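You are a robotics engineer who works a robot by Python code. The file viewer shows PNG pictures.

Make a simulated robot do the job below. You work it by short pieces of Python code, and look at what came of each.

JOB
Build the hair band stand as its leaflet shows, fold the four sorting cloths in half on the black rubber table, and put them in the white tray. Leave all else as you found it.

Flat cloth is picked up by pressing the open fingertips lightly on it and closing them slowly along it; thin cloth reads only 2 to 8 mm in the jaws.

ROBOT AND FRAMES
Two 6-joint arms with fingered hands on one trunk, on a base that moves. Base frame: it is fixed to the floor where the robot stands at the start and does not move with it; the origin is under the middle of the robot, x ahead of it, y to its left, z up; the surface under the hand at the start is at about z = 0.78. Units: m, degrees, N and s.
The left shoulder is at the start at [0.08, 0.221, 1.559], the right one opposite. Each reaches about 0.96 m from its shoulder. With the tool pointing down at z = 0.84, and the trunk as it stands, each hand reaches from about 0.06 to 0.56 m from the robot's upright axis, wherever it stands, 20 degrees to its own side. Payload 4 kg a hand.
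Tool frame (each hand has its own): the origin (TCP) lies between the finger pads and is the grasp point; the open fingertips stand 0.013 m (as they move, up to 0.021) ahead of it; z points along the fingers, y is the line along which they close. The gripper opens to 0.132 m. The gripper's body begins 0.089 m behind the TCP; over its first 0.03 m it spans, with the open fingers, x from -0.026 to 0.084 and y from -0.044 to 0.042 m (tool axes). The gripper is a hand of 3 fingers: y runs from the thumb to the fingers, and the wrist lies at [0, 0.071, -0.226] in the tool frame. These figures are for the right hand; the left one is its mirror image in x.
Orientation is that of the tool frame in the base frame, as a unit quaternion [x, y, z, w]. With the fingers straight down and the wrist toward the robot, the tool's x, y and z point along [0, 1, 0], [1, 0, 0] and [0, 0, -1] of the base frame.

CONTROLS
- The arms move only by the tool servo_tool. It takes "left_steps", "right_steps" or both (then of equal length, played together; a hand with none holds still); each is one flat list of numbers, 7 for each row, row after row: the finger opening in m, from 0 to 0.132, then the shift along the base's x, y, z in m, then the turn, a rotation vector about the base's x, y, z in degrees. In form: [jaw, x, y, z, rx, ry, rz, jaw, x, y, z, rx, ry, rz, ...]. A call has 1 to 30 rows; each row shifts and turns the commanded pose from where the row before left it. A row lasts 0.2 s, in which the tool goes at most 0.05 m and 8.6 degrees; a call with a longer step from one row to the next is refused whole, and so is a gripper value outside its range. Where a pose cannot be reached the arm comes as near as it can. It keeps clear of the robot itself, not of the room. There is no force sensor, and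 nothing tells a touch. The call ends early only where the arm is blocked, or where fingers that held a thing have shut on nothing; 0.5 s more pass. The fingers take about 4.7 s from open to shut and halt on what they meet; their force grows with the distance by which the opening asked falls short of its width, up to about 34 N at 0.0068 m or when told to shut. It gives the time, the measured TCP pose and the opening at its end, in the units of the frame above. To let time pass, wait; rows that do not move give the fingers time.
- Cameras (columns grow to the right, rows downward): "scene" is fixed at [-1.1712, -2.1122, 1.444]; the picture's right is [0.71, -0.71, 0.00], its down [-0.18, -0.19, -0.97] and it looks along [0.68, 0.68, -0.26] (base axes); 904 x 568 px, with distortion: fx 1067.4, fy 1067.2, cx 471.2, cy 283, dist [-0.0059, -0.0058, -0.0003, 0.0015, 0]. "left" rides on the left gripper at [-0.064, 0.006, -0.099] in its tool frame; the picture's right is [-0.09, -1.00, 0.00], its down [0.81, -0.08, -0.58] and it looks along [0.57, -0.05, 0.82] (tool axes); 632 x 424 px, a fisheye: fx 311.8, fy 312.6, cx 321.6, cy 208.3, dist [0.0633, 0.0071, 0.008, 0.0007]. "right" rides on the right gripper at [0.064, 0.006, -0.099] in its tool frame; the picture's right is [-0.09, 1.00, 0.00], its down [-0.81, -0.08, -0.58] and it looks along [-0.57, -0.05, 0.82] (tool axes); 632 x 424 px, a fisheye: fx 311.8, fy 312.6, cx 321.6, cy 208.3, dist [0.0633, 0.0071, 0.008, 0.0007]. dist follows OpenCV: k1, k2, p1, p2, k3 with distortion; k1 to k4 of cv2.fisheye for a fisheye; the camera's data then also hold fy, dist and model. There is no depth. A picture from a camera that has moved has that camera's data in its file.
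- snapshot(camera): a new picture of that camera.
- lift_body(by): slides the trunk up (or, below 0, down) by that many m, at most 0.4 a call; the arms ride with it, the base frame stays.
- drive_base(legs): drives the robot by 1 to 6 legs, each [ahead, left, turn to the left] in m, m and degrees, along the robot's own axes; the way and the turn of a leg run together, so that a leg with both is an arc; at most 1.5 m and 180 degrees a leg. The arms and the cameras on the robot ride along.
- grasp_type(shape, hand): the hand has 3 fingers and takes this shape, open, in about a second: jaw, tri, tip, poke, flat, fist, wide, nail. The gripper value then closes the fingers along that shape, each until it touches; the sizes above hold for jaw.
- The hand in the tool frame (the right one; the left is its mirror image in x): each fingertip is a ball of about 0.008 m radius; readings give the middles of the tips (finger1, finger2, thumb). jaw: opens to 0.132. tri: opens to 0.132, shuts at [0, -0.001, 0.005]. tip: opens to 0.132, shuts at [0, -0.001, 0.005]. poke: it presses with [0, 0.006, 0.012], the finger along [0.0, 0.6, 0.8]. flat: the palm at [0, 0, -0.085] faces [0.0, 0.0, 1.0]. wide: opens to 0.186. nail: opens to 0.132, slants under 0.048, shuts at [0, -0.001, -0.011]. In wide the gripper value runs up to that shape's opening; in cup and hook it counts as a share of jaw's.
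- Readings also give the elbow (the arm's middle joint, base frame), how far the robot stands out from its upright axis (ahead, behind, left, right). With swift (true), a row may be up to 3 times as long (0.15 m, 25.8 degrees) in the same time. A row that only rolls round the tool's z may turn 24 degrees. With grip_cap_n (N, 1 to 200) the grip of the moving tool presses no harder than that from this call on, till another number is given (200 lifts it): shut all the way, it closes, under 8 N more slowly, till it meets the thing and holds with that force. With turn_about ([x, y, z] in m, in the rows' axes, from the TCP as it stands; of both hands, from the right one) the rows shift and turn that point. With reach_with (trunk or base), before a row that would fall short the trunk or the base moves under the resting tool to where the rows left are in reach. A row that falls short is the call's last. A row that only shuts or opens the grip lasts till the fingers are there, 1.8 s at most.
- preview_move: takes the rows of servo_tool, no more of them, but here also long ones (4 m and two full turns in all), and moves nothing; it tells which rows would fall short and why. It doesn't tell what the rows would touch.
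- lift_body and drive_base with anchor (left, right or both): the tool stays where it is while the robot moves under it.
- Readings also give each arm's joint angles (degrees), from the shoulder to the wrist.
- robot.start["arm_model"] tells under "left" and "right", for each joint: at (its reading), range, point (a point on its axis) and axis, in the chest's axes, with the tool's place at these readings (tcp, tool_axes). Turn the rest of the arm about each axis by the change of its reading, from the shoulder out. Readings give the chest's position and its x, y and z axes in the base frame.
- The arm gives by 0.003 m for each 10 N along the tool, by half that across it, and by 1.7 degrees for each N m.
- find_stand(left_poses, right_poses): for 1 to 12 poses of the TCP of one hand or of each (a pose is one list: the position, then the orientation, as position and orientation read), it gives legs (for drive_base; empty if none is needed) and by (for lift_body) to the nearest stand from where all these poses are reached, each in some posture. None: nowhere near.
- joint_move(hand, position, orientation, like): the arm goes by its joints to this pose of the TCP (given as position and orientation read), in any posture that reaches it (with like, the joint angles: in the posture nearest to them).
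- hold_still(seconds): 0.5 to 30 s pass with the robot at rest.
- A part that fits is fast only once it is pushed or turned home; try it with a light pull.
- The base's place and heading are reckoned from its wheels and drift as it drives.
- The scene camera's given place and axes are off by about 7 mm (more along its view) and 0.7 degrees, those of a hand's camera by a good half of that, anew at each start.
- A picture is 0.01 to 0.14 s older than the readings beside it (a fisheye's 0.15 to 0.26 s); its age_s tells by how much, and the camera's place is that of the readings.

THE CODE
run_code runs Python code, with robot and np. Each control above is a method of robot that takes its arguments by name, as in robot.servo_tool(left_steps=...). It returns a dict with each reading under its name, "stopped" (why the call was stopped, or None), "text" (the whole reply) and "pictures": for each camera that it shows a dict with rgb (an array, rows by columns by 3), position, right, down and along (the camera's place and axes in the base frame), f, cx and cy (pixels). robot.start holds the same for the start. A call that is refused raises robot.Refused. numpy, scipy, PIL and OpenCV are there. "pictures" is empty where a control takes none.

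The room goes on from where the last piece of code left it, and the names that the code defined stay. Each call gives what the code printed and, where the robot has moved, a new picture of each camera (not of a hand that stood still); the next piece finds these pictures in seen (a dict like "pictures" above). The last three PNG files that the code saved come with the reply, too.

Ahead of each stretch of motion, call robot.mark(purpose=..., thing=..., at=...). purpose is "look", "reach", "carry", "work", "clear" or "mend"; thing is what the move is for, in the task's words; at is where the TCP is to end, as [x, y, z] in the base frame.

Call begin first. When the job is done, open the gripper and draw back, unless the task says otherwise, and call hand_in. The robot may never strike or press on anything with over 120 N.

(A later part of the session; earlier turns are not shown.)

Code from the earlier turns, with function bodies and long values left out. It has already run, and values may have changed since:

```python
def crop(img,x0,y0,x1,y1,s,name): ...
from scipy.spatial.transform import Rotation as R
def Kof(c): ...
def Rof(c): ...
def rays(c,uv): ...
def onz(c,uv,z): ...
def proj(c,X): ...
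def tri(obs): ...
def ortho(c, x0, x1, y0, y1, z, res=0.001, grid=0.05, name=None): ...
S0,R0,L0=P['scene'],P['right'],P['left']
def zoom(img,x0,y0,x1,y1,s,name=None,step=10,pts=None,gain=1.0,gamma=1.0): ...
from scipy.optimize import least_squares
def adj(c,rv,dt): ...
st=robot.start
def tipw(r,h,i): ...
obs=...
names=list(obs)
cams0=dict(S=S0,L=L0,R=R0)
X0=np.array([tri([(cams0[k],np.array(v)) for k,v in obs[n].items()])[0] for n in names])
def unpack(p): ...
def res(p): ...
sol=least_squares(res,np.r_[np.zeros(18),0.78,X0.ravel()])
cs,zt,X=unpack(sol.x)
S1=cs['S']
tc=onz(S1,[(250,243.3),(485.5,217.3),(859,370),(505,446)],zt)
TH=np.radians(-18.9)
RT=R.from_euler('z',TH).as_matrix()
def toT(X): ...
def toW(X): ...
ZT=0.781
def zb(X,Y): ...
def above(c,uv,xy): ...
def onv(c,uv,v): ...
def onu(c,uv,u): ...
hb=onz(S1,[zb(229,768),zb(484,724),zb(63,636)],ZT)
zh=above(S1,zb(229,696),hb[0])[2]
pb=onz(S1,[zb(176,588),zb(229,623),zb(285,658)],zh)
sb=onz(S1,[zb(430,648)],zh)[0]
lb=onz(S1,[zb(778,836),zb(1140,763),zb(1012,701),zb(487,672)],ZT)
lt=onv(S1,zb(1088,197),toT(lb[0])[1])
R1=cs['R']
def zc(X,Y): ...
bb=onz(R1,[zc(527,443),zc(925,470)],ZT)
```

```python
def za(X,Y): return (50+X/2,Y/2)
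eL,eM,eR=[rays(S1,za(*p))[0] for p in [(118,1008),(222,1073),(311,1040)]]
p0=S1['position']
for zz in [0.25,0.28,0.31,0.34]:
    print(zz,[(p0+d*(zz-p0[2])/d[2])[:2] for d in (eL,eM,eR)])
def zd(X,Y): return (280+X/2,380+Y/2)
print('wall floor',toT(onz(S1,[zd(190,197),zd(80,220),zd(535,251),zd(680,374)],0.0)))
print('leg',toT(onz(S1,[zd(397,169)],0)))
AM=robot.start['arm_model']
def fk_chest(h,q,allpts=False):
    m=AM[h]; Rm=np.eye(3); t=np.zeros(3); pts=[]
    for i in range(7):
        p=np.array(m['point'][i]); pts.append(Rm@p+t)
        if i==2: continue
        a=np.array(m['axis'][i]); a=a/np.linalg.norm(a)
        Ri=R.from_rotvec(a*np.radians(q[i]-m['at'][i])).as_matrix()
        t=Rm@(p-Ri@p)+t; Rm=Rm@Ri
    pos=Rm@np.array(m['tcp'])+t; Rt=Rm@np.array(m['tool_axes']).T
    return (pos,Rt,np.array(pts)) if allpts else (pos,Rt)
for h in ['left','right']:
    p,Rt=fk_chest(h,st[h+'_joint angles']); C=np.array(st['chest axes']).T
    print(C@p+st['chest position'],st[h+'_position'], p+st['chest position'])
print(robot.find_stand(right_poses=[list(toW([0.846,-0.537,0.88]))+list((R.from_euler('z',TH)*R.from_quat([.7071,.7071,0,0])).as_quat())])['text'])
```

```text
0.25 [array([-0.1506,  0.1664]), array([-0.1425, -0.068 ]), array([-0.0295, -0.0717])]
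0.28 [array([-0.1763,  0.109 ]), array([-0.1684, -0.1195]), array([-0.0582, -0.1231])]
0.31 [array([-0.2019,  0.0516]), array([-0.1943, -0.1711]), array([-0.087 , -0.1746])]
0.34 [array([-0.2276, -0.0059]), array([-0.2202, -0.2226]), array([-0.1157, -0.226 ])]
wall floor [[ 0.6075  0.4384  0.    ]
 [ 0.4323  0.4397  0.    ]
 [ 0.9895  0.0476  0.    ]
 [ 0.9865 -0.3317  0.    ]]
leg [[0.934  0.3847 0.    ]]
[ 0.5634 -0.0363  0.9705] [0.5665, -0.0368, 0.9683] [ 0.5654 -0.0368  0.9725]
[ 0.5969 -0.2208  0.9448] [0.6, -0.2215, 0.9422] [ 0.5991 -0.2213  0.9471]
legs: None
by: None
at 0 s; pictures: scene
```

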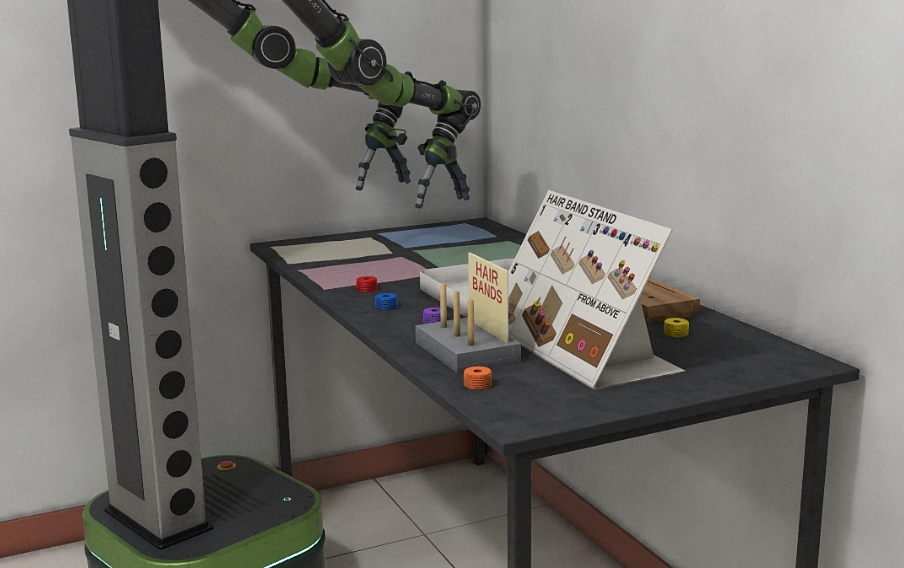

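```python
def Rtool(psi,tilt=0,side=0):
    # table-frame tool orientation; psi = direction of tool y; tilt about tool x, side about tool y
    y=np.array([np.cos(np.radians(psi)),np.sin(np.radians(psi)),0]); z=np.array([0,0,-1.]); x=np.cross(y,z)
    return np.array([x,y,z]).T@R.from_euler('xy',[tilt,side],degrees=True).as_matrix()
def rotax(a,t):
    K=np.array([[0,-a[2],a[1]],[a[2],0,-a[0]],[-a[1],a[0],0]]); return np.eye(3)+np.sin(t)*K+(1-np.cos(t))*K@K
AMn={h:dict(p=np.array(AM[h]['point']),a=np.array([np.array(a)/max(np.linalg.norm(a),1e-9) for a in AM[h]['axis']]),at=np.array(AM[h]['at']),rg=np.array(AM[h]['range']),tcp=np.array(AM[h]['tcp']),Rt=np.array(AM[h]['tool_axes']).T) for h in AM}
def fk(h,q):
    m=AMn[h]; Rm=np.eye(3); t=np.zeros(3); pts=[];ax=[]
    for i in range(7):
        p=m['p'][i]; pts.append(Rm@p+t); ax.append(Rm@m['a'][i])
        if i==2: continue
        Ri=rotax(m['a'][i],np.radians(q[i]-m['at'][i])); t=Rm@(p-Ri@p)+t; Rm=Rm@Ri
    return Rm@m['tcp']+t,Rm@m['Rt'],np.array(pts),np.array(ax)
def ik(h,pos,Rt,q0,it=40):
    q=np.array(q0,float); rg=AMn[h]['rg']
    for _ in range(it):
        p,Rc,pts,ax=fk(h,q); ep=pos-p; er=R.from_matrix(Rt@Rc.T).as_rotvec()
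        if np.linalg.norm(ep)<2e-4 and np.linalg.norm(er)<2e-3: break
        J=np.vstack([np.cross(ax,p-pts).T,0.3*ax.T]); e=np.r_[ep,0.3*er]
        dq=np.linalg.solve(J.T@J+1e-5*np.eye(7),J.T@e); dq*=min(1,0.35/np.abs(dq).max())
        q=np.clip(q+np.degrees(dq),rg[:,0],rg[:,1])
    return q,np.linalg.norm(ep)+0.3*np.linalg.norm(er)
def marg(h,q):
    rg=AMn[h]['rg']; m=np.minimum(q-rg[:,0],rg[:,1]-q); m[2]=99; return m.min()
def ikT(h,stand,posT,RtT,q0=None):
    # stand=(u,v,zchest,heading in table frame)
    Rb=R.from_euler('z',stand[3] if len(stand)>3 else 0,degrees=True).as_matrix()
    pos=Rb.T@(np.array(posT)-np.array([stand[0],stand[1],stand[2]-0.003]))-[0.005,0,0]; Rt=Rb.T@RtT
    if q0 is not None: return ik(h,pos,Rt,q0)
    w=pos+Rt@[0,0.071,-0.226]; sh=AMn[h]['p'][1]; yaw=np.degrees(np.arctan2(w[1]-sh[1],w[0]-sh[0]))*(1 if h=='left' else -1)
    best=None
    for q5 in (0,-80,80):
        q,e=ik(h,pos,Rt,[np.clip(yaw,-100,100),90,0,60,q5,-60,0])
        if best is None or e<best[1]-1e-3: best=(q,e)
        if e<1e-3: break
    return best
print(fk('right',[0,38.8,0,60,0,-100,0])[2], fk('right',[0,60,0,37,0,-100,0])[2])
tasks=[('peg',(0.38,-0.594,0.88)),('peg3',(0.38,-0.713,0.88)),('pegup',(0.38,-0.594,0.96)),('h1',(0.846,-0.451,0.83)),('h3',(0.846,-0.622,0.83)),('red',(0.385,-0.16,0.8)),('blue',(0.37,-0.32,0.8)),('purple',(0.418,-0.466,0.8)),('orange',(0.338,-0.828,0.8)),('yellow',(0.81,-0.754,0.8)),('pink',(0.835,-0.335,0.8))]
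for stand in [(0.18,-0.2,1.40)]:
    for n,p in tasks:
        for psi in [0,45,90,135,-45,-90,-135]:
            q,e=ikT('right',stand,p,Rtool(psi))
            if e<2e-3: print(n,psi,np.round(q),round(marg('right',q)))
```

```text
[[ 0.0742 -0.2196  0.1042]
 [ 0.0745 -0.2197  0.0006]
 [ 0.1453 -0.2197 -0.0869]
 [ 0.34   -0.2199 -0.267 ]
 [ 0.454  -0.2199 -0.2873]
 [ 0.6837 -0.2198 -0.251 ]
 [ 0.6825 -0.2199 -0.3209]] [[ 0.0742 -0.2196  0.1042]
 [ 0.0745 -0.2197  0.0006]
 [ 0.1722 -0.2197 -0.0554]
 [ 0.4188 -0.2198 -0.1529]
 [ 0.5321 -0.2198 -0.1768]
 [ 0.7629 -0.2197 -0.1476]
 [ 0.7595 -0.2198 -0.2175]]
peg 45 [  36.  -26.    0.  132.  -42. -108.  -95.] 7
peg 90 [  41.  -35.    0.  137.  -30.  -76. -130.] 10
peg 135 [ 61. -38.   0. 139.  11. -62. 162.] 8
peg3 45 [  55.  -12.    0.  122.  -40.  -99. -111.] 16
peg3 90 [  62.  -19.    0.  127.  -19.  -73. -152.] 20
peg3 135 [ 74. -18.   0. 127.  19. -74. 151.] 20
h1 90 [ -4.  35.   0.  51. -40. -90. -85.] 25
h1 135 [  -2.   25.    0.   68.  -31.  -67. -127.] 45
h1 -90 [ 10.  37.   0.  48.  39. -93.  79.] 22
h1 -135 [  9.  26.   0.  67.  33. -70. 121.] 45
h3 90 [ 13.  39.   0.  45. -40. -77. -96.] 38
h3 135 [  16.   29.    0.   62.  -22.  -57. -144.] 28
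h3 -135 [ 25.  37.   0.  49.  39. -74. 103.] 41
red -45 [-50. -17.   0. 113.  40. -91.  98.] 24
red -90 [-57. -24.   0. 118.  24. -61. 141.] 29
red -135 [ -71.  -24.    0.  118.  -19.  -58. -150.] 22
blue 135 [ -68.  -34.    0.  124.  -37. -104.  -71.] 11
blue -45 [ -17.  -33.    0.  123.   37. -107.   68.] 8
blue -90 [-15. -42.   0. 127.  40. -76.  98.] 20
purple 90 [ -9. -35.   0. 124. -40. -95. -83.] 20
purple 135 [  -2.  -43.    0.  127.  -33.  -59. -122.] 20
purple -90 [  37.  -29.    0.  121.   34. -114.   62.] 1
purple -135 [ 42. -37.   0. 125.  40. -86.  91.] 22
orange 0 [  70.    8.    0.   87.  -39. -107.  -78.] 8
orange 45 [  70.   -0.    0.   97.  -36.  -79. -114.] 36
orange 90 [  77.   -5.    0.  103.  -10.  -58. -165.] 7
orange 135 [ 86.  -3.   0. 101.  27. -67. 135.] 21
yellow 90 [ 26.  45.   0.  27. -42. -61. -98.] 25
yellow 135 [  30.   34.    0.   48.  -14.  -44. -158.] 14
pink 90 [-15.  40.   0.  38. -38. -90. -71.] 25
pink 135 [ -14.   27.    0.   61.  -36.  -69. -113.] 46
pink -90 [ -1.  34.   0.  48.  40. -83.  86.] 32
pink -135 [ -4.  23.   0.  65.  29. -60. 131.] 41
at 0 s; pictures: none, as the robot has not moved
```

```python
import time
tasks=[('peg1',(0.38,-0.594,0.88)),('peg1up',(0.38,-0.594,0.96)),('peg3',(0.38,-0.713,0.88)),('h1',(0.846,-0.451,0.83)),('h3',(0.846,-0.622,0.83)),('h3up',(0.846,-0.622,0.96)),('red',(0.385,-0.16,0.8)),('blue',(0.37,-0.32,0.8)),('blueup',(0.37,-0.32,0.9)),('purple',(0.418,-0.466,0.8)),('orange',(0.338,-0.828,0.8)),('yellow',(0.81,-0.754,0.8)),('pink',(0.835,-0.335,0.8))]
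t0=time.time()
for stand in [(0.16,-0.16,1.40)]:
    print(stand)
    for n,p in tasks:
        out=[]
        for psi in range(30,300,20):
            q,e=ikT('right',stand,p,Rtool(psi))
            if e<2e-3: out.append('%d:%d'%(psi,marg('right',q)))
        print(n,' '.join(out))
    for p in [(0.447,-0.65,0.935),(0.447,-0.65,0.99),(0.52,-0.5,1.03),(0.62,-0.40,1.06),(0.8,-0.42,1.07),(0.911,-0.54,1.06),(0.911,-0.54,0.98),(0.911,-0.54,0.93)]:
        q,e=ikT('right',stand,p,Rtool(180)); print(p,np.round(q),round(e,4))
print(time.time()-t0)
```

```text
(0.16, -0.16, 1.4)
peg1 50:11 70:15 90:13 110:10 130:2 150:13 170:14 190:15 210:2
peg1up 50:0 70:4 90:2 110:0 130:0 150:1 170:4 190:3
peg3 30:7 50:19 70:27 90:19 130:13 150:26 170:22 190:10
h1 70:21 90:30 110:40 130:47 150:23 190:15 210:40 230:43 250:33 270:26
h3 90:22 110:39 130:32 150:4 170:9 190:37 210:37 230:13
h3up 50:10 70:17 90:26 110:34 130:23 150:1 170:5 190:27 210:33 230:24 250:15 270:10
red 130:0 150:12 170:26 190:28 210:26 230:3 250:14 270:27 290:29
blue 110:6 130:17 150:20 170:19 190:17 210:7 230:18 250:19 270:21 290:11
blueup 130:5 150:3 170:1 190:0 210:0 230:1 250:2 270:4
purple 50:1 70:13 90:24 110:22 130:21 150:0 170:21 190:22 210:23 230:19 250:6
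orange 30:26 50:36 70:33 90:8 110:2 130:24 150:21 170:20 190:17 210:6
yellow 130:19 170:9
pink 90:28 110:37 130:47 150:39 170:13 190:0 210:28 230:51 250:41 270:32
(0.447, -0.65, 0.935) [ 63.  -8.   0. 128.  35. -98. 129.] 0.0
(0.447, -0.65, 0.99) [  63.   -3.    0.  134.   37. -106.  135.] 0.0
(0.52, -0.5, 1.03) [  30.   -7.    0.  147.   19. -103.  161.] 0.0
(0.62, -0.4, 1.06) [   4.    6.    0.  138.    3. -105.  172.] 0.0395
(0.8, -0.42, 1.07) [  5.  29.   0. 104.   3. -93. 172.] 0.0314
(0.911, -0.54, 1.06) [ 15.  46.   0.  70.  10. -78. 166.] 0.0
(0.911, -0.54, 0.98) [ 15.  43.   0.  63.  10. -67. 164.] 0.0
(0.911, -0.54, 0.93) [ 15.  42.   0.  57.  11. -60. 163.] 0.0
2.3713982105255127
at 0 s; pictures: none, as the robot has not moved
```

```python
UA=np.array([0.3745,0.0382]); FA=np.array([0.3420,-0.0380]); WT=np.array([0,0.0712,-0.2260]); A7=np.array([0,0.639,-0.7692]); A7/=np.linalg.norm(A7)
def Rz(t): c,s=np.cos(t),np.sin(t); return np.array([[c,-s,0],[s,c,0],[0,0,1]])
def Rel(t): c,s=np.cos(t),np.sin(t); return np.array([[c,0,-s],[0,1,0],[s,0,c]])
RG=np.array(AM['right']['range'])
def aik(h,stand,p,Rt):
    Rb=Rz(np.radians(stand[3])); sg=1 if h=='left' else -1
    Sw=np.array([stand[0],stand[1],stand[2]])+Rb@[0.080,0.221*sg,0]
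    W=np.array(p)+Rt@WT; w=Rb.T@(W-Sw); th=np.arctan2(w[1],w[0]); r=np.hypot(w[0],w[1]); d=np.hypot(r,w[2])
    l1,l2=np.hypot(*UA),np.hypot(*FA); a1,a2=np.arctan2(UA[1],UA[0]),np.arctan2(FA[1],FA[0])
    c=(d*d-l1*l1-l2*l2)/(2*l1*l2)
    if abs(c)>1: return None
    el=np.arccos(c); q4=el+a1-a2
    b=np.arctan2(w[2],r)-np.arctan2(l2*np.sin(el),l1+l2*np.cos(el))-a1; g=b+q4
    Ru=Rb@Rz(th)@Rel(b); Rf=Rb@Rz(th)@Rel(g)
    E=Sw+Ru@[UA[0],0,UA[1]]
    a=Rf.T@(Rt@-A7); q6=-np.arccos(np.clip(a[0],-1,1)); ro=np.arctan2(a[1],-a[2])
    Rw=Rf@R.from_euler('x',ro).as_matrix()@Rel(q6); xt=Rw.T@Rt[:,0]; r7=np.arctan2(xt[2],xt[1])
    q=np.degrees([th*sg,b+np.pi/2,0,q4,-sg*ro,q6,sg*r7])
    return dict(q=q,S=Sw,E=E,W=W,Ru=Ru,Rf=Rf,Rt=Rt,p=np.array(p),d=d,h=h,stand=stand)
for h in ['left','right']:
    print(aik(h,(0,0,1.558,0),st[h+'_position'],R.from_quat(st[h+'_orientation']).as_matrix())['q'],st[h+'_joint angles'])
print(aik('right',(0.16,-0.16,1.40,0),(0.911,-0.54,0.93),Rtool(180))['q'])
def spheres(s):
    out=[]
    for t in np.linspace(0.1,0.33,5): out.append((*(s['S']+s['Ru'][:,0]*t),0.048))
    for t in (-0.02,0.02): out.append((*(s['E']+s['Ru'][:,1]*t),0.058))
    for t,r in [(0.29,0.046),(0.25,0.044),(0.22,0.04),(0.19,0.034),(0.16,0.032),(0.13,0.034),(0.10,0.039),(0.07,0.04),(0.04,0.04),(0,0.047)]: out.append((*(s['W']-s['Rf'][:,0]*t),r))
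    sx=1 if s['h']=='right' else -1
    for x,y,z,r in [(0,0.039,-0.188,0.042),(0,0.02,-0.16,0.04),(0,0,-0.125,0.046),(0.066*sx,0.006,-0.112,0.026),(0,0.025,-0.07,0.028),(0,-0.025,-0.07,0.022)]: out.append((*(s['p']+s['Rt']@[x,y,z]),r))
    return np.array(out)
def dbox(X,c,Rb,hs):
    q=np.abs((X-c)@Rb)-hs; return np.linalg.norm(np.maximum(q,0),axis=1)+np.minimum(q.max(1),0)
la=np.arctan2(1.045-0.781,0.656-0.505)
OBS={'leaflet':(np.array([0.5805,-0.722,0.913]),Rel(la),np.array([0.152,0.21,0.003])),
'lsup':(np.array([0.655,-0.722,0.87]),np.eye(3),np.array([0.045,0.11,0.09])),
'wall':(np.array([1.5,0,1]),np.eye(3),np.array([0.5,3,2])),'lwall':(np.array([0,0.95,1]),np.eye(3),np.array([3,0.5,2])),
'sign':(np.array([0.447,-0.65,0.88]),np.eye(3),np.array([0.002,0.08,0.07])),'table':(np.array([0.62,-0.33,0.76]),np.eye(3),np.array([0.357,0.745,0.021]))}
def clear(s,skip=()):
    sp=spheres(s); o={k:(dbox(sp[:,:3],*b)-sp[:,3]).min() for k,b in OBS.items() if k not in skip}
    t=s['stand']; Rb=Rz(np.radians(t[3]))
    o['col']=(dbox(sp[:,:3],np.array([t[0],t[1],0.9])+Rb@[-0.115,0,0],Rb,np.array([0.062,0.118,0.9]))-sp[:,3]).min()
    return o
def jm(q):
    m=np.minimum(q-RG[:,0],RG[:,1]-q); m[2]=99; return m.min()
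def score(h,stand,p,Rt,skip=()):
    s=aik(h,stand,p,Rt)
    if s is None: return -1,None,'reach'
    o=clear(s,skip); o['joint']=jm(s['q'])*0.003; o['reach']=(0.720-s['d'])*2; o['sing']=(-s['q'][5]-10)*0.003
    k=min(o,key=o.get); return o[k],s,k
def best(h,stand,ps,psis=range(0,360,15),skip=()):
    b=(-9,None,None)
    for psi in psis:
        Rt=Rtool(psi); r=min([score(h,stand,p,Rt,skip)[::2] for p in ps])
        if r[0]>b[0]: b=(round(r[0],3),psi,r[1])
    return b
TK={'peg1':[(0.38,-0.594,0.885),(0.38,-0.594,0.93)],'peg3':[(0.38,-0.713,0.885),(0.38,-0.713,0.93)],'h1':[(0.846,-0.451,0.834),(0.846,-0.451,0.93)],'h3':[(0.846,-0.622,0.834),(0.846,-0.622,0.93)],'red':[(0.385,-0.16,0.8)],'blue':[(0.37,-0.32,0.8)],'purple':[(0.418,-0.466,0.8)],'orange':[(0.338,-0.828,0.8)],'yellow':[(0.81,-0.754,0.8)],'pink':[(0.835,-0.335,0.8)]}
for stand in [(0.24,-0.15,1.48,0),(0.24,-0.5,1.48,0)]:
  for h in ['right','left']:
    print(stand,h,{k:best(h,stand,v) for k,v in TK.items()})
```

```text
[ -24.784    46.5099    0.       26.9348   16.6027 -109.8359  -25.2878] [-24.9, 43.8, 0.0, 32.5, 17.0, -112.5, 26.2]
[   0.0794   40.743     0.       33.2031    0.0125 -113.7447    0.1078] [0.0, 38.8, 0.0, 37.2, 0.0, -115.9, 0.0]
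[  14.847    41.4636    0.       56.7663   10.9072  -59.9206 -162.9584]
(0.24, -0.15, 1.48, 0) right {'peg1': (np.float64(0.028), 120, 'col'), 'peg3': (np.float64(0.031), 75, 'sign'), 'h1': (np.float64(0.095), 120, 'table'), 'h3': (np.float64(0.035), 90, 'leaflet'), 'red': (np.float64(0.061), 330, 'table'), 'blue': (np.float64(0.042), 135, 'joint'), 'purple': (np.float64(0.006), 210, 'col'), 'orange': (np.float64(0.061), 75, 'table'), 'yellow': (np.float64(0.004), 120, 'reach'), 'pink': (np.float64(0.061), 270, 'table')}
(0.24, -0.15, 1.48, 0) left {'peg1': (np.float64(0.024), 120, 'sign'), 'peg3': (-1, 0, 'reach'), 'h1': (-1, 0, 'reach'), 'h3': (-1, 0, 'reach'), 'red': (np.float64(0.061), 135, 'table'), 'blue': (np.float64(0.061), 75, 'table'), 'purple': (np.float64(0.061), 150, 'table'), 'orange': (-1, 0, 'reach'), 'yellow': (-1, 0, 'reach'), 'pink': (-1, 0, 'reach')}
(0.24, -0.5, 1.48, 0) right {'peg1': (np.float64(0.026), 225, 'sign'), 'peg3': (np.float64(0.023), 135, 'joint'), 'h1': (np.float64(0.036), 270, 'reach'), 'h3': (np.float64(0.03), 90, 'leaflet'), 'red': (np.float64(0.061), 300, 'table'), 'blue': (np.float64(0.061), 345, 'table'), 'purple': (np.float64(0.049), 345, 'sign'), 'orange': (np.float64(0.049), 105, 'joint'), 'yellow': (np.float64(0.021), 45, 'leaflet'), 'pink': (-1, 0, 'reach')}
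(0.24, -0.5, 1.48, 0) left {'peg1': (np.float64(0.026), 135, 'sign'), 'peg3': (np.float64(0.026), 135, 'sign'), 'h1': (np.float64(0.076), 135, 'joint'), 'h3': (np.float64(0.031), 120, 'reach'), 'red': (np.float64(0.051), 150, 'col'), 'blue': (np.float64(0.045), 225, 'joint'), 'purple': (np.float64(0.061), 195, 'table'), 'orange': (np.float64(0.061), 75, 'table'), 'yellow': (-1, 0, 'reach'), 'pink': (np.float64(0.061), 255, 'table')}
at 0 s; pictures: none, as the robot has not moved
```

```python
def colgap(stand):
    Rb=Rz(np.radians(stand[3])); return 0.263-max((Rb@[-0.053,s*0.118,0])[0]+stand[0] for s in (1,-1))
TK['signp']=[(0.447,-0.65,0.935),(0.447,-0.65,0.98)]; TK['signs']=[(0.911,-0.54,0.935),(0.911,-0.54,1.05)]
def evalstand(stand,hands=('right',),keys=None):
    o={}
    for k,v in TK.items():
        if keys and k not in keys: continue
        o[k]=max([(*best(h,stand,v,[180] if k.startswith('sign') else range(0,360,20),skip=('sign','table') if k[0] in 'sh' else ('table',)),h[0]) for h in hands],key=lambda t:t[0])
    return o
t0=time.time(); out=[]
for hd in (-15,0,15):
  for u in (0.20,0.24):
    for v in (-0.05,-0.12,-0.2,-0.3,-0.4,-0.5):
      for z in (1.46,1.51):
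        stand=(u,v,z,hd)
        if colgap(stand)<0.04: continue
        o=evalstand(stand); out.append((sorted(x[0] for x in o.values()),stand,o))
print(time.time()-t0)
out.sort(key=lambda t:-t[0][0])
fmt=lambda o:' '.join('%s:%.3f/%s/%s'%(k,*x[:3]) for k,x in o.items())
for a,s,o in out[:6]: print(s,fmt(o))
out.sort(key=lambda t:-min(x[0] for k,x in t[2].items() if k not in('yellow',)))
print()
for a,s,o in out[:6]: print(s,fmt(o))
```

```text
3.530475616455078
(0.24, -0.2, 1.46, 0) peg1:0.024/140/sign peg3:0.031/120/sign h1:0.082/120/leaflet h3:0.033/60/reach red:0.120/300/joint blue:0.071/300/joint purple:0.061/80/sign orange:0.063/60/sign yellow:0.012/80/reach pink:0.119/140/wall signp:0.032/180/col signs:0.011/180/joint
(0.2, -0.2, 1.46, 15) peg1:0.024/80/col peg3:0.033/80/sign h1:0.091/120/leaflet h3:0.031/60/leaflet red:0.111/300/joint blue:0.042/160/joint purple:0.038/160/col orange:0.035/20/joint yellow:0.010/80/reach pink:0.119/140/wall signp:0.032/180/joint signs:0.019/180/joint
(0.24, -0.12, 1.46, 15) peg1:0.025/60/sign peg3:0.025/60/sign h1:0.106/120/leaflet h3:0.043/60/leaflet red:0.085/320/joint blue:0.014/80/joint purple:0.030/100/joint orange:0.018/0/joint yellow:0.016/100/leaflet pink:0.119/140/wall signp:0.007/180/joint signs:0.042/180/wall
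(0.24, -0.2, 1.46, 15) peg1:0.028/80/joint peg3:0.025/60/sign h1:0.090/120/joint h3:0.010/60/leaflet red:0.113/320/joint blue:0.059/340/joint purple:0.012/240/joint orange:0.020/0/joint yellow:0.017/60/leaflet pink:0.119/140/wall signp:0.007/180/joint signs:0.021/180/joint
(0.24, -0.2, 1.51, 15) peg1:0.029/80/joint peg3:0.025/60/sign h1:0.095/120/leaflet h3:0.043/60/reach red:0.124/320/joint blue:0.075/340/joint purple:0.020/260/joint orange:0.020/0/joint yellow:0.018/100/lsup pink:0.119/140/wall signp:0.007/180/joint signs:0.025/180/joint
(0.24, -0.2, 1.51, 0) peg1:0.024/140/sign peg3:0.031/120/sign h1:0.091/120/leaflet h3:0.039/100/leaflet red:0.127/300/col blue:0.084/320/joint purple:0.061/120/sign orange:0.070/0/sign yellow:0.006/120/reach pink:0.098/160/sing signp:0.030/180/col signs:0.014/180/joint

(0.24, -0.05, 1.46, 0) peg1:0.033/80/sign peg3:0.033/80/sign h1:0.106/120/leaflet h3:0.031/120/leaflet red:0.079/300/joint blue:0.059/80/joint purple:0.027/160/col orange:0.063/60/sign yellow:-1.000/0/reach pink:0.119/140/wall signp:0.030/180/joint signs:0.042/180/wall
(0.2, -0.12, 1.51, 15) peg1:0.033/80/sign peg3:0.033/80/sign h1:0.106/120/leaflet h3:0.040/120/reach red:0.104/320/joint blue:0.050/120/joint purple:0.051/140/joint orange:0.030/20/joint yellow:-1.000/0/reach pink:0.116/140/sing signp:0.027/180/joint signs:0.042/180/wall
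(0.2, -0.12, 1.46, 15) peg1:0.033/80/sign peg3:0.033/80/sign h1:0.106/120/leaflet h3:0.038/80/reach red:0.092/320/joint blue:0.032/120/joint purple:0.051/140/joint orange:0.031/0/joint yellow:-1.000/0/reach pink:0.119/140/wall signp:0.026/180/joint signs:0.042/180/wall
(0.2, -0.2, 1.51, 15) peg1:0.025/80/col peg3:0.033/80/sign h1:0.097/120/leaflet h3:0.037/100/leaflet red:0.121/300/joint blue:0.051/340/joint purple:0.042/240/col orange:0.035/20/joint yellow:0.001/120/reach pink:0.108/140/reach signp:0.033/180/joint signs:0.023/180/joint
(0.24, -0.12, 1.51, 0) peg1:0.031/120/sign peg3:0.033/80/sign h1:0.105/120/reach h3:0.038/120/leaflet red:0.110/320/joint blue:0.052/120/joint purple:0.021/220/col orange:0.066/20/sign yellow:-1.000/0/reach pink:0.101/220/wall signp:0.052/180/joint signs:0.039/180/joint
(0.2, -0.2, 1.46, 15) peg1:0.024/80/col peg3:0.033/80/sign h1:0.091/120/leaflet h3:0.031/60/leaflet red:0.111/300/joint blue:0.042/160/joint purple:0.038/160/col orange:0.035/20/joint yellow:0.010/80/reach pink:0.119/140/wall signp:0.032/180/joint signs:0.019/180/joint
at 0 s; pictures: none, as the robot has not moved
```

```python
t0=time.time(); out=[]
keys=[k for k in TK if k!='signs']
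for hd in (0,8,16,24):
  for u in (0.22,0.24,0.26):
    for v in (-0.2,-0.24,-0.28,-0.32,-0.4,-0.48):
      for z in (1.47,1.50,1.53):
        stand=(u,v,z,hd)
        if colgap(stand)<0.04: continue
        o=evalstand(stand,keys=keys); out.append((sorted(x[0] for x in o.values()),stand,o))
print(time.time()-t0)
out.sort(key=lambda t:-t[0][0]-0.2*t[0][2])
for a,s,o in out[:12]: print(s,round(colgap(s),3),fmt(o))
```

```text
8.328974962234497
(0.24, -0.2, 1.5, 8) 0.059 peg1:0.019/120/joint peg3:0.033/80/sign h1:0.090/120/leaflet h3:0.034/80/leaflet red:0.128/320/col blue:0.075/320/joint purple:0.042/100/col orange:0.051/0/joint yellow:0.018/100/lsup pink:0.119/140/wall signp:0.045/180/joint
(0.26, -0.2, 1.5, 0) 0.056 peg1:0.031/120/sign peg3:0.031/120/sign h1:0.086/120/leaflet h3:0.036/80/leaflet red:0.125/320/col blue:0.082/320/joint purple:0.061/80/sign orange:0.066/0/sign yellow:0.018/100/lsup pink:0.119/140/wall signp:0.038/180/col
(0.24, -0.32, 1.53, 8) 0.059 peg1:0.025/100/joint peg3:0.019/120/joint h1:0.064/120/leaflet h3:0.048/80/leaflet red:0.093/300/col blue:0.119/320/joint purple:0.061/140/sign orange:0.061/20/joint yellow:0.020/80/lsup pink:0.075/180/sing signp:0.037/180/joint
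(0.24, -0.32, 1.5, 8) 0.059 peg1:0.019/100/joint peg3:0.019/120/joint h1:0.051/120/leaflet h3:0.022/80/leaflet red:0.097/300/col blue:0.114/320/joint purple:0.061/140/sign orange:0.061/20/joint yellow:0.027/60/leaflet pink:0.093/160/leaflet signp:0.022/180/joint
(0.24, -0.24, 1.5, 8) 0.059 peg1:0.016/120/joint peg3:0.033/80/sign h1:0.077/120/leaflet h3:0.038/260/joint red:0.125/300/col blue:0.086/320/joint purple:0.061/120/sign orange:0.054/0/joint yellow:0.020/80/lsup pink:0.119/140/wall signp:0.043/180/joint
(0.26, -0.24, 1.5, 0) 0.056 peg1:0.031/120/sign peg3:0.031/120/sign h1:0.074/120/leaflet h3:0.039/260/reach red:0.115/320/joint blue:0.093/320/joint purple:0.061/120/sign orange:0.066/0/sign yellow:0.016/80/reach pink:0.114/160/sing signp:0.027/180/col
(0.22, -0.24, 1.5, 16) 0.061 peg1:0.033/80/sign peg3:0.031/80/joint h1:0.082/120/leaflet h3:0.038/60/joint red:0.128/300/col blue:0.080/340/joint purple:0.061/80/col orange:0.025/0/joint yellow:0.019/80/reach pink:0.119/140/wall signp:0.017/180/joint
(0.26, -0.24, 1.47, 0) 0.056 peg1:0.023/120/joint peg3:0.031/120/sign h1:0.068/120/leaflet h3:0.021/60/leaflet red:0.115/320/joint blue:0.087/320/joint purple:0.061/120/sign orange:0.063/60/sign yellow:0.017/60/reach pink:0.119/140/wall signp:0.026/180/joint
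(0.24, -0.48, 1.53, 16) 0.041 peg1:0.021/300/sign peg3:0.018/60/joint h1:0.045/280/leaflet h3:0.034/280/leaflet red:0.088/300/reach blue:0.103/300/col purple:0.061/0/sign orange:0.037/20/joint yellow:0.037/40/leaflet pink:0.021/200/reach signp:0.017/180/joint
(0.22, -0.24, 1.5, 8) 0.079 peg1:0.031/120/sign peg3:0.032/80/col h1:0.080/120/leaflet h3:0.038/80/leaflet red:0.123/300/col blue:0.092/320/joint purple:0.061/120/sign orange:0.062/20/sign yellow:0.014/100/leaflet pink:0.110/160/sing signp:0.044/180/joint
(0.22, -0.28, 1.5, 8) 0.079 peg1:0.014/140/joint peg3:0.031/120/sign h1:0.067/120/leaflet h3:0.040/260/leaflet red:0.108/300/col blue:0.104/320/joint purple:0.061/140/sign orange:0.066/0/joint yellow:0.018/80/reach pink:0.101/160/reach signp:0.031/180/col
(0.24, -0.24, 1.47, 8) 0.059 peg1:0.016/120/joint peg3:0.033/80/sign h1:0.072/120/leaflet h3:0.017/60/leaflet red:0.125/300/col blue:0.080/320/joint purple:0.061/100/sign orange:0.054/0/joint yellow:0.021/60/leaflet pink:0.119/140/wall signp:0.029/180/joint
at 0 s; pictures: none, as the robot has not moved
```

```python
from scipy.spatial.transform import Slerp
from scipy.interpolate import CubicSpline, PchipInterpolator
cur=dict(robot.start)
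def upd(r):
    for k,v in r.items():
        if k not in('pictures',): cur[k]=v
    return r
def poseT(h,r=None):
    r=r or cur; return toT(r[h+'_position']),RT.T@R.from_quat(r[h+'_orientation']).as_matrix()
def psiof(Rt): return np.degrees(np.arctan2(Rt[1,1],Rt[0,1]))
def standT():
    x,y,hd=cur['robot x, y, heading']; p=toT([x,y,0]); return (p[0],p[1],cur['chest position'][2],hd-np.degrees(TH))
CMD={h:[*poseT(h),0.132] for h in('left','right')}
def dense(h,wps,blend=0.05,start=None):
    # wps: list of (pos, R or None, jaw or None); corners rounded
    p0,R0_,j0=start or CMD[h]; Ps=[np.array(p0)];Rs=[R0_];Js=[j0]
    for w in wps:
        Ps.append(np.array(w[0],float)); Rs.append(w[1] if len(w)>1 and w[1] is not None else Rs[-1]); Js.append(w[2] if len(w)>2 and w[2] is not None else Js[-1])
    Ps=np.array(Ps); rr=R.from_matrix(np.array(Rs))
    seg=[max(np.linalg.norm(Ps[i+1]-Ps[i]),np.degrees((rr[i+1]*rr[i].inv()).magnitude())*0.05/8.6,1e-4) for i in range(len(Ps)-1)]
    s=np.r_[0,np.cumsum(seg)]; n=max(int(s[-1]/0.001),20); t=np.linspace(0,s[-1],n+1)
    X=np.stack([np.interp(t,s,Ps[:,k]) for k in range(3)],1); Q=Slerp(s,rr)(np.clip(t,0,s[-1])).as_quat(); J=np.interp(t,s,Js)
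    for i in range(1,len(Q)):
        if Q[i]@Q[i-1]<0: Q[i]*=-1
    if len(wps)>1 and blend>0:
        k=int(blend/(s[-1]/n)); A=np.c_[X,Q]; B=A.copy(); cs_=np.vstack([np.zeros(7),np.cumsum(A,0)])
        for i in range(n+1):
            kk=min(k,i//2,(n-i)//2); B[i]=(cs_[i+kk+1]-cs_[i-kk])/(2*kk+1)
        X,Q=B[:,:3],B[:,3:]
    rq=R.from_quat(Q)
    ds=np.maximum(np.linalg.norm(np.diff(X,axis=0),axis=1),np.degrees((rq[1:]*rq[:-1].inv()).magnitude())*0.05/8.6)
    return X,rq,J,np.r_[0,np.cumsum(np.maximum(ds,1e-9))]
def profile(n,ease=True):
    w=np.ones(n)
    if ease and n>=4: w[0]=w[-1]=0.45; 
    if ease and n>=6: w[1]=w[-2]=0.8
    return np.r_[0,np.cumsum(w)/w.sum()]
def plan(paths,step=0.045,blend=0.05,ease=True,nmin=1,start=None):
    D={h:dense(h,w,blend,start and start.get(h)) for h,w in paths.items()}
    Lm=max(d[3][-1] for d in D.values()); n=nmin
    while np.diff(profile(n,ease)).max()*Lm>step: n+=1
    f=profile(n,ease); out={}
    for h,(X,rq,J,s) in D.items():
        t=np.clip(f*s[-1],0,s[-1]); P_=np.stack([np.interp(t,s,X[:,k]) for k in range(3)],1)
        out[h]=(P_,Slerp(s,rq)(t),np.interp(t,s,J))
    return out
def rows_of(pl):
    P_,rq,J=pl; rows=[]
    for i in range(1,len(P_)):
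        rows.append([float(np.clip(J[i],0,0.132)),*toW(P_[i]-P_[i-1]),*toW(np.degrees((rq[i]*rq[i-1].inv()).as_rotvec()))])
    return np.array(rows)
def check(pl,stand=None,skip=('table',),verbose=True):
    stand=stand or standT()
    for h,(P_,rq,J) in pl.items():
        w={};qs=[]
        for i,(p,Rt) in enumerate(zip(P_,rq.as_matrix())):
            s=aik(h,stand,p,Rt)
            if s is None: print(h,i,'out of reach',p); continue
            o=clear(s,skip); o['joint']=jm(s['q']); o['reach']=0.722-s['d']; o['sing']=-s['q'][5]; qs.append(s['q'])
            for k,v in o.items():
                if k not in w or v<w[k][0]: w[k]=(v,i)
        if verbose: print(h,len(P_)-1,'rows;',' '.join('%s %.3f@%d'%(k,*v) for k,v in w.items() if v[0]<0.1 or k in('joint','sing')),'| max dq',np.round(np.abs(np.diff(qs,axis=0)).max()),'end',np.round(qs[-1]))
def preview(pl):
    r=robot.preview_move(**{h+'_steps':[float(x) for x in rows_of(v)[:30].ravel()] for h,v in pl.items()}); print(r['text'][:900]); return r
def show(h):
    p,Rt=poseT(h); e=np.degrees(R.from_matrix(Rt@CMD[h][1].T).as_rotvec())
    print(h,'at',p,'psi %.1f'%psiof(Rt),'err mm',np.round((p-CMD[h][0])*1000,1),'deg',np.round(e,2),'jaw',cur[h+'_gripper_width'],'q',cur[h+'_joint angles'],'chest z',cur['chest position'][2])
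def run(pl,hold=0,quiet=False,**kw):
    rw={h:rows_of(v) for h,v in pl.items()}
    if hold: rw={h:np.vstack([v]+[[v[-1,0],0,0,0,0,0,0]]*hold) for h,v in rw.items()}
    n=len(next(iter(rw.values())))
    for i in range(0,n,30):
        r=upd(robot.servo_tool(**{h+'_steps':[float(x) for x in v[i:i+30].ravel()] for h,v in rw.items()},**kw))
        if r['stopped']: print('STOPPED',r['stopped']); print(r['text'][:1200]); break
    for h,(P_,rq,J) in pl.items():
        CMD[h]=[P_[-1].copy(),rq[-1].as_matrix(),J[-1]] if not r['stopped'] else [*poseT(h),J[-1]]
        if not quiet: show(h)
    return r
def mark(purpose,thing,atT): robot.mark(purpose=purpose,thing=thing,at=[float(x) for x in toW(atT)])
pl=plan({'right':[(toT([0.47,-0.20,1.03]),Rtool(18.9+110),0.045)],'left':[(toT([0.43,0.15,1.04]),Rtool(18.9-90),0.06)]})
check(pl); preview(pl)
```

```text
right 16 rows; joint -8.096@5 reach 0.014@0 sing 100.145@16 | max dq 8.0 end [ -14.    0.    0.  108.  -40. -100.  107.]
left 16 rows; joint -19.044@8 reach 0.008@0 sing 110.103@0 | max dq 9.0 end [ -22.    1.    0.  109.  -43. -119.   87.]
left hand would fall short: row 2, 3, 4, 5, 6, 7, 8, 9, 10, 11, 12, 13, 14, 15, 16 (row 2: joint 5 at its end (1 is at the shoulder); short by 0.012 m and 4.0 degrees; no clear posture reaches the last pose from here; it does with the base -0.1 m ahead and 0.0 to the left; it does with the tool turned by [0.0, -15.0, 0.0] degrees about the base axes; with reach_with the robot looks for a place from which the rows are in reach)
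right hand would fall short: row 1, 2, 3, 4, 5, 6, 7, 8, 9, 10, 11, 12, 13, 14, 15, 16 (row 1: joint 5 at its end (1 is at the shoulder); short by 0.005 m and 3.0 degrees; another posture of the arm reaches the last pose; with reach_with the robot looks for a place from which the rows are in reach)
left fingertips at the last pose, as now bent (base frame): [[0.416, 0.077, 1.036], [0.44, 0.077, 1.036], [0.428, 0.226, 1.037]]
right fingertips at the last pose, as no
at 0 s; pictures: scene
```

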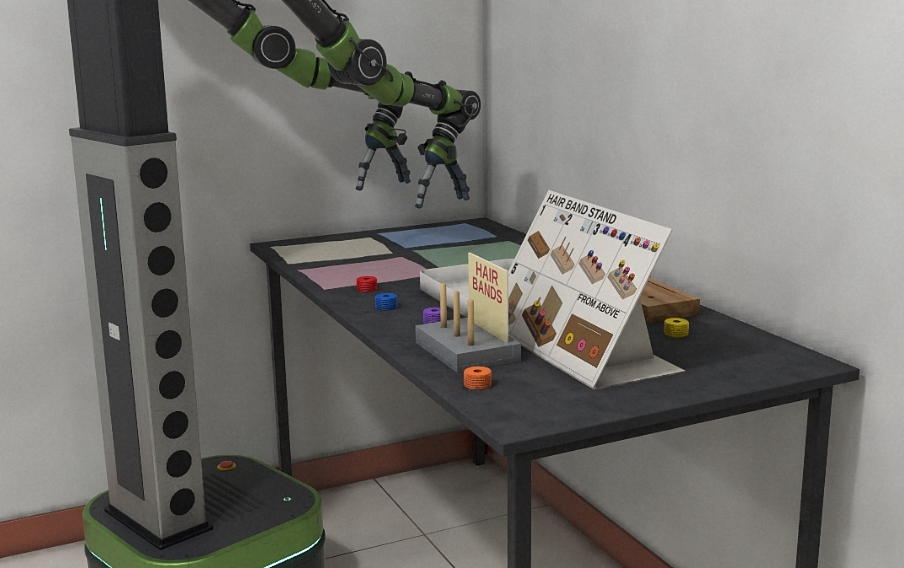

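```python
def lean(Rt,deg,az=0):
    # lean the fingers toward table direction az by deg
    a=np.radians(az); return R.from_rotvec(np.radians(deg)*np.array([np.sin(a),-np.cos(a),0])).as_matrix()@Rt
pl=plan({'right':[(toT([0.57,-0.21,0.97]),lean(Rtool(18.9+45),16,18.9),0.09),(toT([0.47,-0.20,1.03]),Rtool(18.9+115),0.045)],
         'left':[(toT([0.54,0.04,0.98]),lean(Rtool(18.9-50),16,18.9),0.10),(toT([0.43,0.15,1.01]),Rtool(18.9-110),0.06)]})
check(pl); preview(pl)
```

```text
right 17 rows; joint -3.039@3 reach 0.014@0 sing 97.104@17 | max dq 8.0 end [-14.  -1.   0. 109. -39. -97. 111.]
left 17 rows; joint -6.508@5 reach 0.008@0 sing 103.539@17 | max dq 9.0 end [ -23.   -4.    0.  109.  -41. -104.   98.]
left hand would fall short: row 2, 3, 4, 5, 6, 7, 8, 9, 10, 11, 12, 13, 14, 15, 16, 17 (row 2: joint 5 at its end (1 is at the shoulder); short by 0.006 m and 3.0 degrees; another posture of the arm reaches the last pose; with reach_with the robot looks for a place from which the rows are in reach)
right hand would fall short: row 1, 2, 3, 4, 5, 6, 7, 8, 9, 10, 11, 12, 13, 14, 15, 16, 17 (row 1: joint 5 at its end (1 is at the shoulder); short by 0.003 m and 3.0 degrees; another posture of the arm reaches the last pose; with reach_with the robot looks for a place from which the rows are in reach)
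left fingertips at the last pose, as now bent (base frame): [[0.391, 0.086, 1.007], [0.414, 0.078, 1.007], [0.453, 0.222, 1.007]]
right fingertips at the last pose, as now bent (base frame): [[0.426, -0.137, 1.026], [0.448, -0.127, 1.026], [0.5, -0.267, 1.027]]
at 0 s; pictures: scene
```

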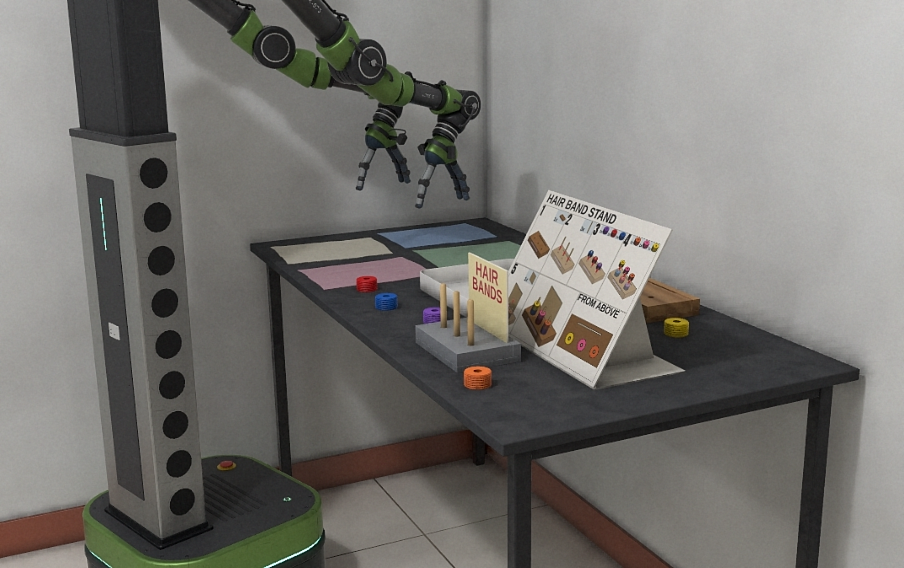

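```python
def afk(h,stand,q):
    Rb=Rz(np.radians(stand[3])); sg=1 if h=='left' else -1; q=np.radians(q)
    Sw=np.array(stand[:3])+Rb@[0.080,0.221*sg,0]; b=q[1]-np.pi/2
    Ru=Rb@Rz(q[0]*sg)@Rel(b); Rf=Rb@Rz(q[0]*sg)@Rel(b+q[3])
    W=Sw+Ru@[UA[0],0,UA[1]]+Rf@[FA[0],0,FA[1]]
    Rw=Rf@R.from_euler('x',-sg*q[4]).as_matrix()@Rel(q[5])@R.from_euler('x',sg*q[6]).as_matrix()
    B=np.array([-A7,[1,0,0],np.cross(-A7,[1,0,0])]).T
    Rt=Rw@B.T
    return W-Rt@WT,Rt
def jwps(h,wps,stand=None,start=None,n=8):
    stand=stand or standT(); p0,R0_,j0=start or CMD[h]; out=[]
    qa=aik(h,stand,p0,R0_)['q']; ja=j0; Ra=R0_
    for w in wps:
        Rb_=w[1] if len(w)>1 and w[1] is not None else Ra
        qb=aik(h,stand,w[0],Rb_)['q']; jb=w[2] if len(w)>2 and w[2] is not None else ja
        for t in np.linspace(0,1,n+1)[1:-1]: out.append((*afk(h,stand,qa+(qb-qa)*t),ja+(jb-ja)*t))
        out.append((np.array(w[0],float),Rb_,jb)); qa,ja,Ra=qb,jb,Rb_
    return out
s=aik('right',standT(),*CMD['right'][:2]); print(afk('right',standT(),s['q'])[0]-CMD['right'][0])
pl=plan({'right':jwps('right',[(toT([0.47,-0.20,1.03]),Rtool(18.9+115),0.045)]),'left':jwps('left',[(toT([0.43,0.15,1.01]),Rtool(18.9-110),0.06)])},blend=0.01)
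check(pl); preview(pl); print(toW(pl['right'][0]),toW(pl['left'][0]))
```

```text
[-0. -0.  0.]
right 18 rows; joint 1.215@0 reach 0.014@0 sing 97.104@18 | max dq 7.0 end [-14.  -1.   0. 109. -39. -97. 111.]
left 18 rows; joint 4.670@1 reach 0.008@0 sing 103.539@18 | max dq 8.0 end [ -23.   -4.    0.  109.  -41. -104.   98.]
every row is in reach
left fingertips at the last pose, as now bent (base frame): [[0.391, 0.086, 1.007], [0.414, 0.078, 1.006], [0.454, 0.222, 1.007]]
right fingertips at the last pose, as now bent (base frame): [[0.426, -0.137, 1.027], [0.448, -0.127, 1.027], [0.5, -0.267, 1.027]]
[[ 0.6    -0.2215  0.9422]
 [ 0.6016 -0.218   0.9411]
 [ 0.6043 -0.2118  0.9391]
 [ 0.6073 -0.204   0.937 ]
 [ 0.6068 -0.1967  0.9372]
 [ 0.6061 -0.1894  0.9376]
 [ 0.6019 -0.1833  0.9399]
 [ 0.5973 -0.1774  0.9424]
 [ 0.5898 -0.1732  0.9466]
 [ 0.5818 -0.1693  0.951 ]
 [ 0.5714 -0.1676  0.9569]
 [ 0.5604 -0.1666  0.9632]
 [ 0.5478 -0.1678  0.9709]
 [ 0.5345 -0.17    0.9792]
 [ 0.5202 -0.1747  0.9892]
 [ 0.5053 -0.1804  0.9999]
 [ 0.4898 -0.1885  1.0128]
 [ 0.4771 -0.1959  1.0238]
 [ 0.47   -0.2     1.03  ]] [[ 0.5665 -0.0368  0.9683]
 [ 0.5685 -0.0357  0.9652]
 [ 0.5722 -0.0339  0.9598]
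 [ 0.5764 -0.0314  0.9531]
 [ 0.5769 -0.0276  0.9493]
 [ 0.5772 -0.0238  0.9456]
 [ 0.574  -0.018   0.944 ]
 [ 0.5699 -0.0119  0.9429]
 [ 0.5632 -0.0038  0.9434]
 [ 0.5551  0.0053  0.9446]
 [ 0.5449  0.0164  0.9472]
 [ 0.5333  0.029   0.9508]
 [ 0.5201  0.0436  0.9559]
 [ 0.5055  0.0599  0.9622]
 [ 0.4895  0.0784  0.9704]
 [ 0.4725  0.0984  0.9801]
 [ 0.454   0.1207  0.9925]
 [ 0.4387  0.1394  1.0037]
 [ 0.43    0.15    1.01  ]]
at 0 s; pictures: scene
```

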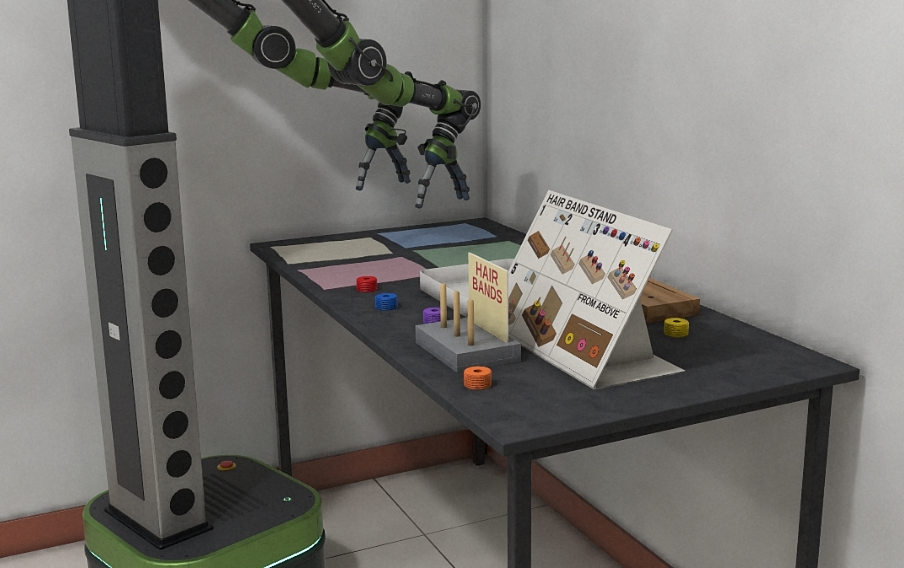

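```python
LOG=[]
def grab(h='right',tag=''):
    r=robot.snapshot(camera=h); c=r['pictures'][h]
    c=dict(c); c['pose']=poseT(h) if h!='scene' else None; c['tag']=tag; c['jaw']=cur.get(h+'_gripper_width'); c['cam']=h; c['stand']=standT(); LOG.append(c); return c
mark('reach','pegs of the hair band stand',toT([0.47,-0.20,1.03]))
r=run(pl); print(r['text'])
Ra=grab('right','start2'); La=grab('left','start2')
```

```text
right at [ 0.5079 -0.0368  1.0315] psi 133.9 err mm [-1.6  0.2  1.5] deg [-0.16  0.04 -0.04] jaw 0.0444 q [-13.6, -1.0, 0.0, 109.9, -39.6, -97.4, -110.8] chest z 1.5585
left at [0.3559 0.282  1.0111] psi -91.0 err mm [-2.4  0.8  1.1] deg [-0.08 -0.24  0.08] jaw 0.06 q [-22.8, -4.4, 0.0, 110.1, -41.3, -103.6, -97.9] chest z 1.5585
t: 4.8
left_position: [0.428, 0.1515, 1.0111]
left_orientation: [0.985, -0.173, 0.002, 0.001]
left_gripper_width: 0.06
left_shape: jaw
left_fingertips: [[-0.0113, 0.0378, 0.0053], [0.0122, 0.0378, 0.0052], [-0.0004, -0.0389, 0.0036]]
left_joint angles: [-22.8, -4.4, 0.0, 110.1, -41.3, -103.6, -97.9]
left_elbow: [0.088, 0.217, 1.182]
right_position: [0.4686, -0.1993, 1.0315]
right_orientation: [-0.216, 0.976, -0.001, -0.001]
right_gripper_width: 0.0444
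right_shape: jaw
right_fingertips: [[0.0123, 0.031, 0.0057], [-0.0126, 0.0306, 0.0047], [-0.0001, -0.0323, 0.0032]]
right_joint angles: [-13.6, -1.0, 0.0, 109.9, -39.6, -97.4, -110.8]
right_elbow: [0.111, -0.213, 1.183]
left joints allow a turn about the tool's z of: [70.0, -10.0]
right joints allow a turn about the tool's z of: [30.0, -60.0]
trunk travel left (down, up): [-0.811, 0.029]
robot x, y, heading: [0.0005, -0.0009, -0.0]
stands out: [0.51, 0.29, 0.32, 0.31]
chest position: [0.0025, -0.0001, 1.5585]
chest axes: [[1.0, 0.0, -0.0016], [0.0, 1.0, 0.0001], [0.0016, -0.0001, 1.0]]
at 5 s; pictures: scene, right, left
```

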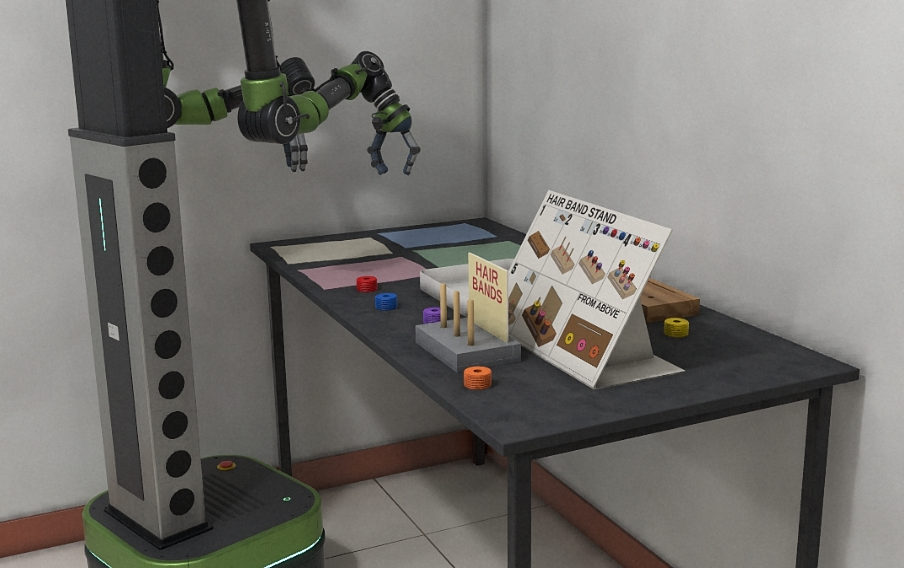

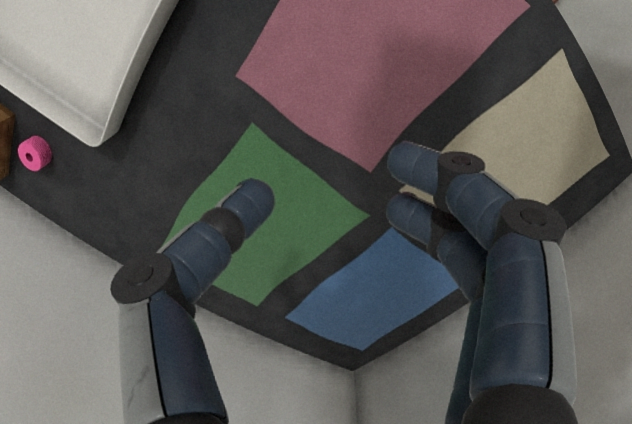

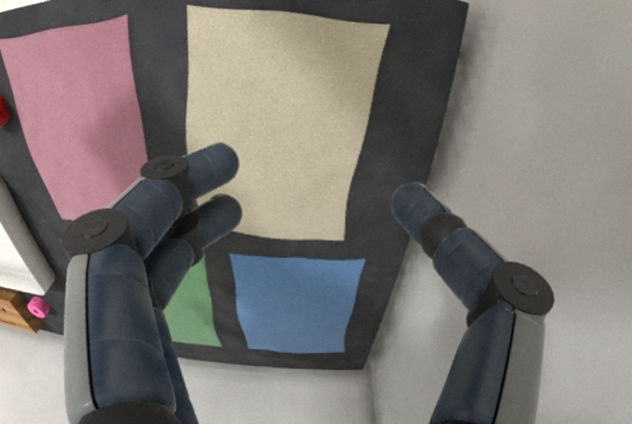

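```python
def leg_to(u,v,hdT=0):
    x,y,hd=cur['robot x, y, heading']; t=toW([u,v,0]); th=np.radians(hdT)+TH-np.radians(hd)
    d=(Rz(-np.radians(hd))@(t-[x,y,0]))[:2]
    V=np.eye(2) if abs(th)<1e-4 else np.array([[np.sin(th)/th,-(1-np.cos(th))/th],[(1-np.cos(th))/th,np.sin(th)/th]])
    a=np.linalg.solve(V,d); return [float(a[0]),float(a[1]),float(np.degrees(th))]
def resync():
    for h in CMD:
        p,Rt=poseT(h); CMD[h]=[p,Rt,CMD[h][2]]
lg=leg_to(0.25,-0.2); print(lg)
mark('reach','pegs of the hair band stand',(0.72,-0.40,0.975))
r=upd(robot.drive_base(legs=[lg])); print(r['stopped'],standT())
if not r['stopped']:
    r=upd(robot.lift_body(by=-0.06)); print(r['text'])
resync(); print(standT()); show('right'); show('left')
Rb1=grab('right','stand'); Lb1=grab('left','stand')
```

```text
[0.21409833237832684, -0.2386072088738427, -18.9]
None (np.float64(0.24649465173241067), np.float64(-0.2009925288843283), 1.5585, np.float64(0.3999999999999986))
t: 9.3
left_position: [0.6231, -0.2628, 0.9517]
left_orientation: [0.945, -0.327, 0.0, 0.001]
left_gripper_width: 0.06
left_shape: jaw
left_fingertips: [[-0.0113, 0.0378, 0.0053], [0.0122, 0.0378, 0.0052], [-0.0004, -0.0389, 0.0036]]
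left_joint angles: [-22.9, -4.3, 0.0, 110.0, -41.3, -103.8, -98.0]
left_elbow: [0.323, -0.094, 1.122]
right_position: [0.5517, -0.6075, 0.9718]
right_orientation: [-0.058, 0.998, -0.001, -0.001]
right_gripper_width: 0.0444
right_shape: jaw
right_fingertips: [[0.0123, 0.031, 0.0057], [-0.0126, 0.0306, 0.0047], [-0.0001, -0.0323, 0.0032]]
right_joint angles: [-13.7, -1.0, 0.0, 109.9, -39.6, -97.5, -110.7]
right_elbow: [0.208, -0.509, 1.123]
trunk travel left (down, up): [-0.751, 0.089]
robot x, y, heading: [0.1681, -0.2699, -18.5]
stands out: [0.51, 0.29, 0.32, 0.31]
chest position: [0.172, -0.273, 1.4987]
chest axes: [[0.9494, -0.3142, -0.0015], [0.3142, 0.9494, 0.0001], [0.0014, -0.0005, 1.0]]
(np.float64(0.24646225999059085), np.float64(-0.20089792034844553), 1.4987, np.float64(0.3999999999999986))
right at [ 0.7187 -0.396   0.9718] psi 115.6 err mm [0. 0. 0.] deg [0. 0. 0.] jaw 0.0444 q [-13.7, -1.0, 0.0, 109.9, -39.6, -97.5, -110.7] chest z 1.4987
left at [ 0.6746 -0.0468  0.9517] psi -109.3 err mm [0. 0. 0.] deg [0. 0. 0.] jaw 0.06 q [-22.9, -4.3, 0.0, 110.0, -41.3, -103.8, -98.0] chest z 1.4987
at 9 s; pictures: scene, right, left
```

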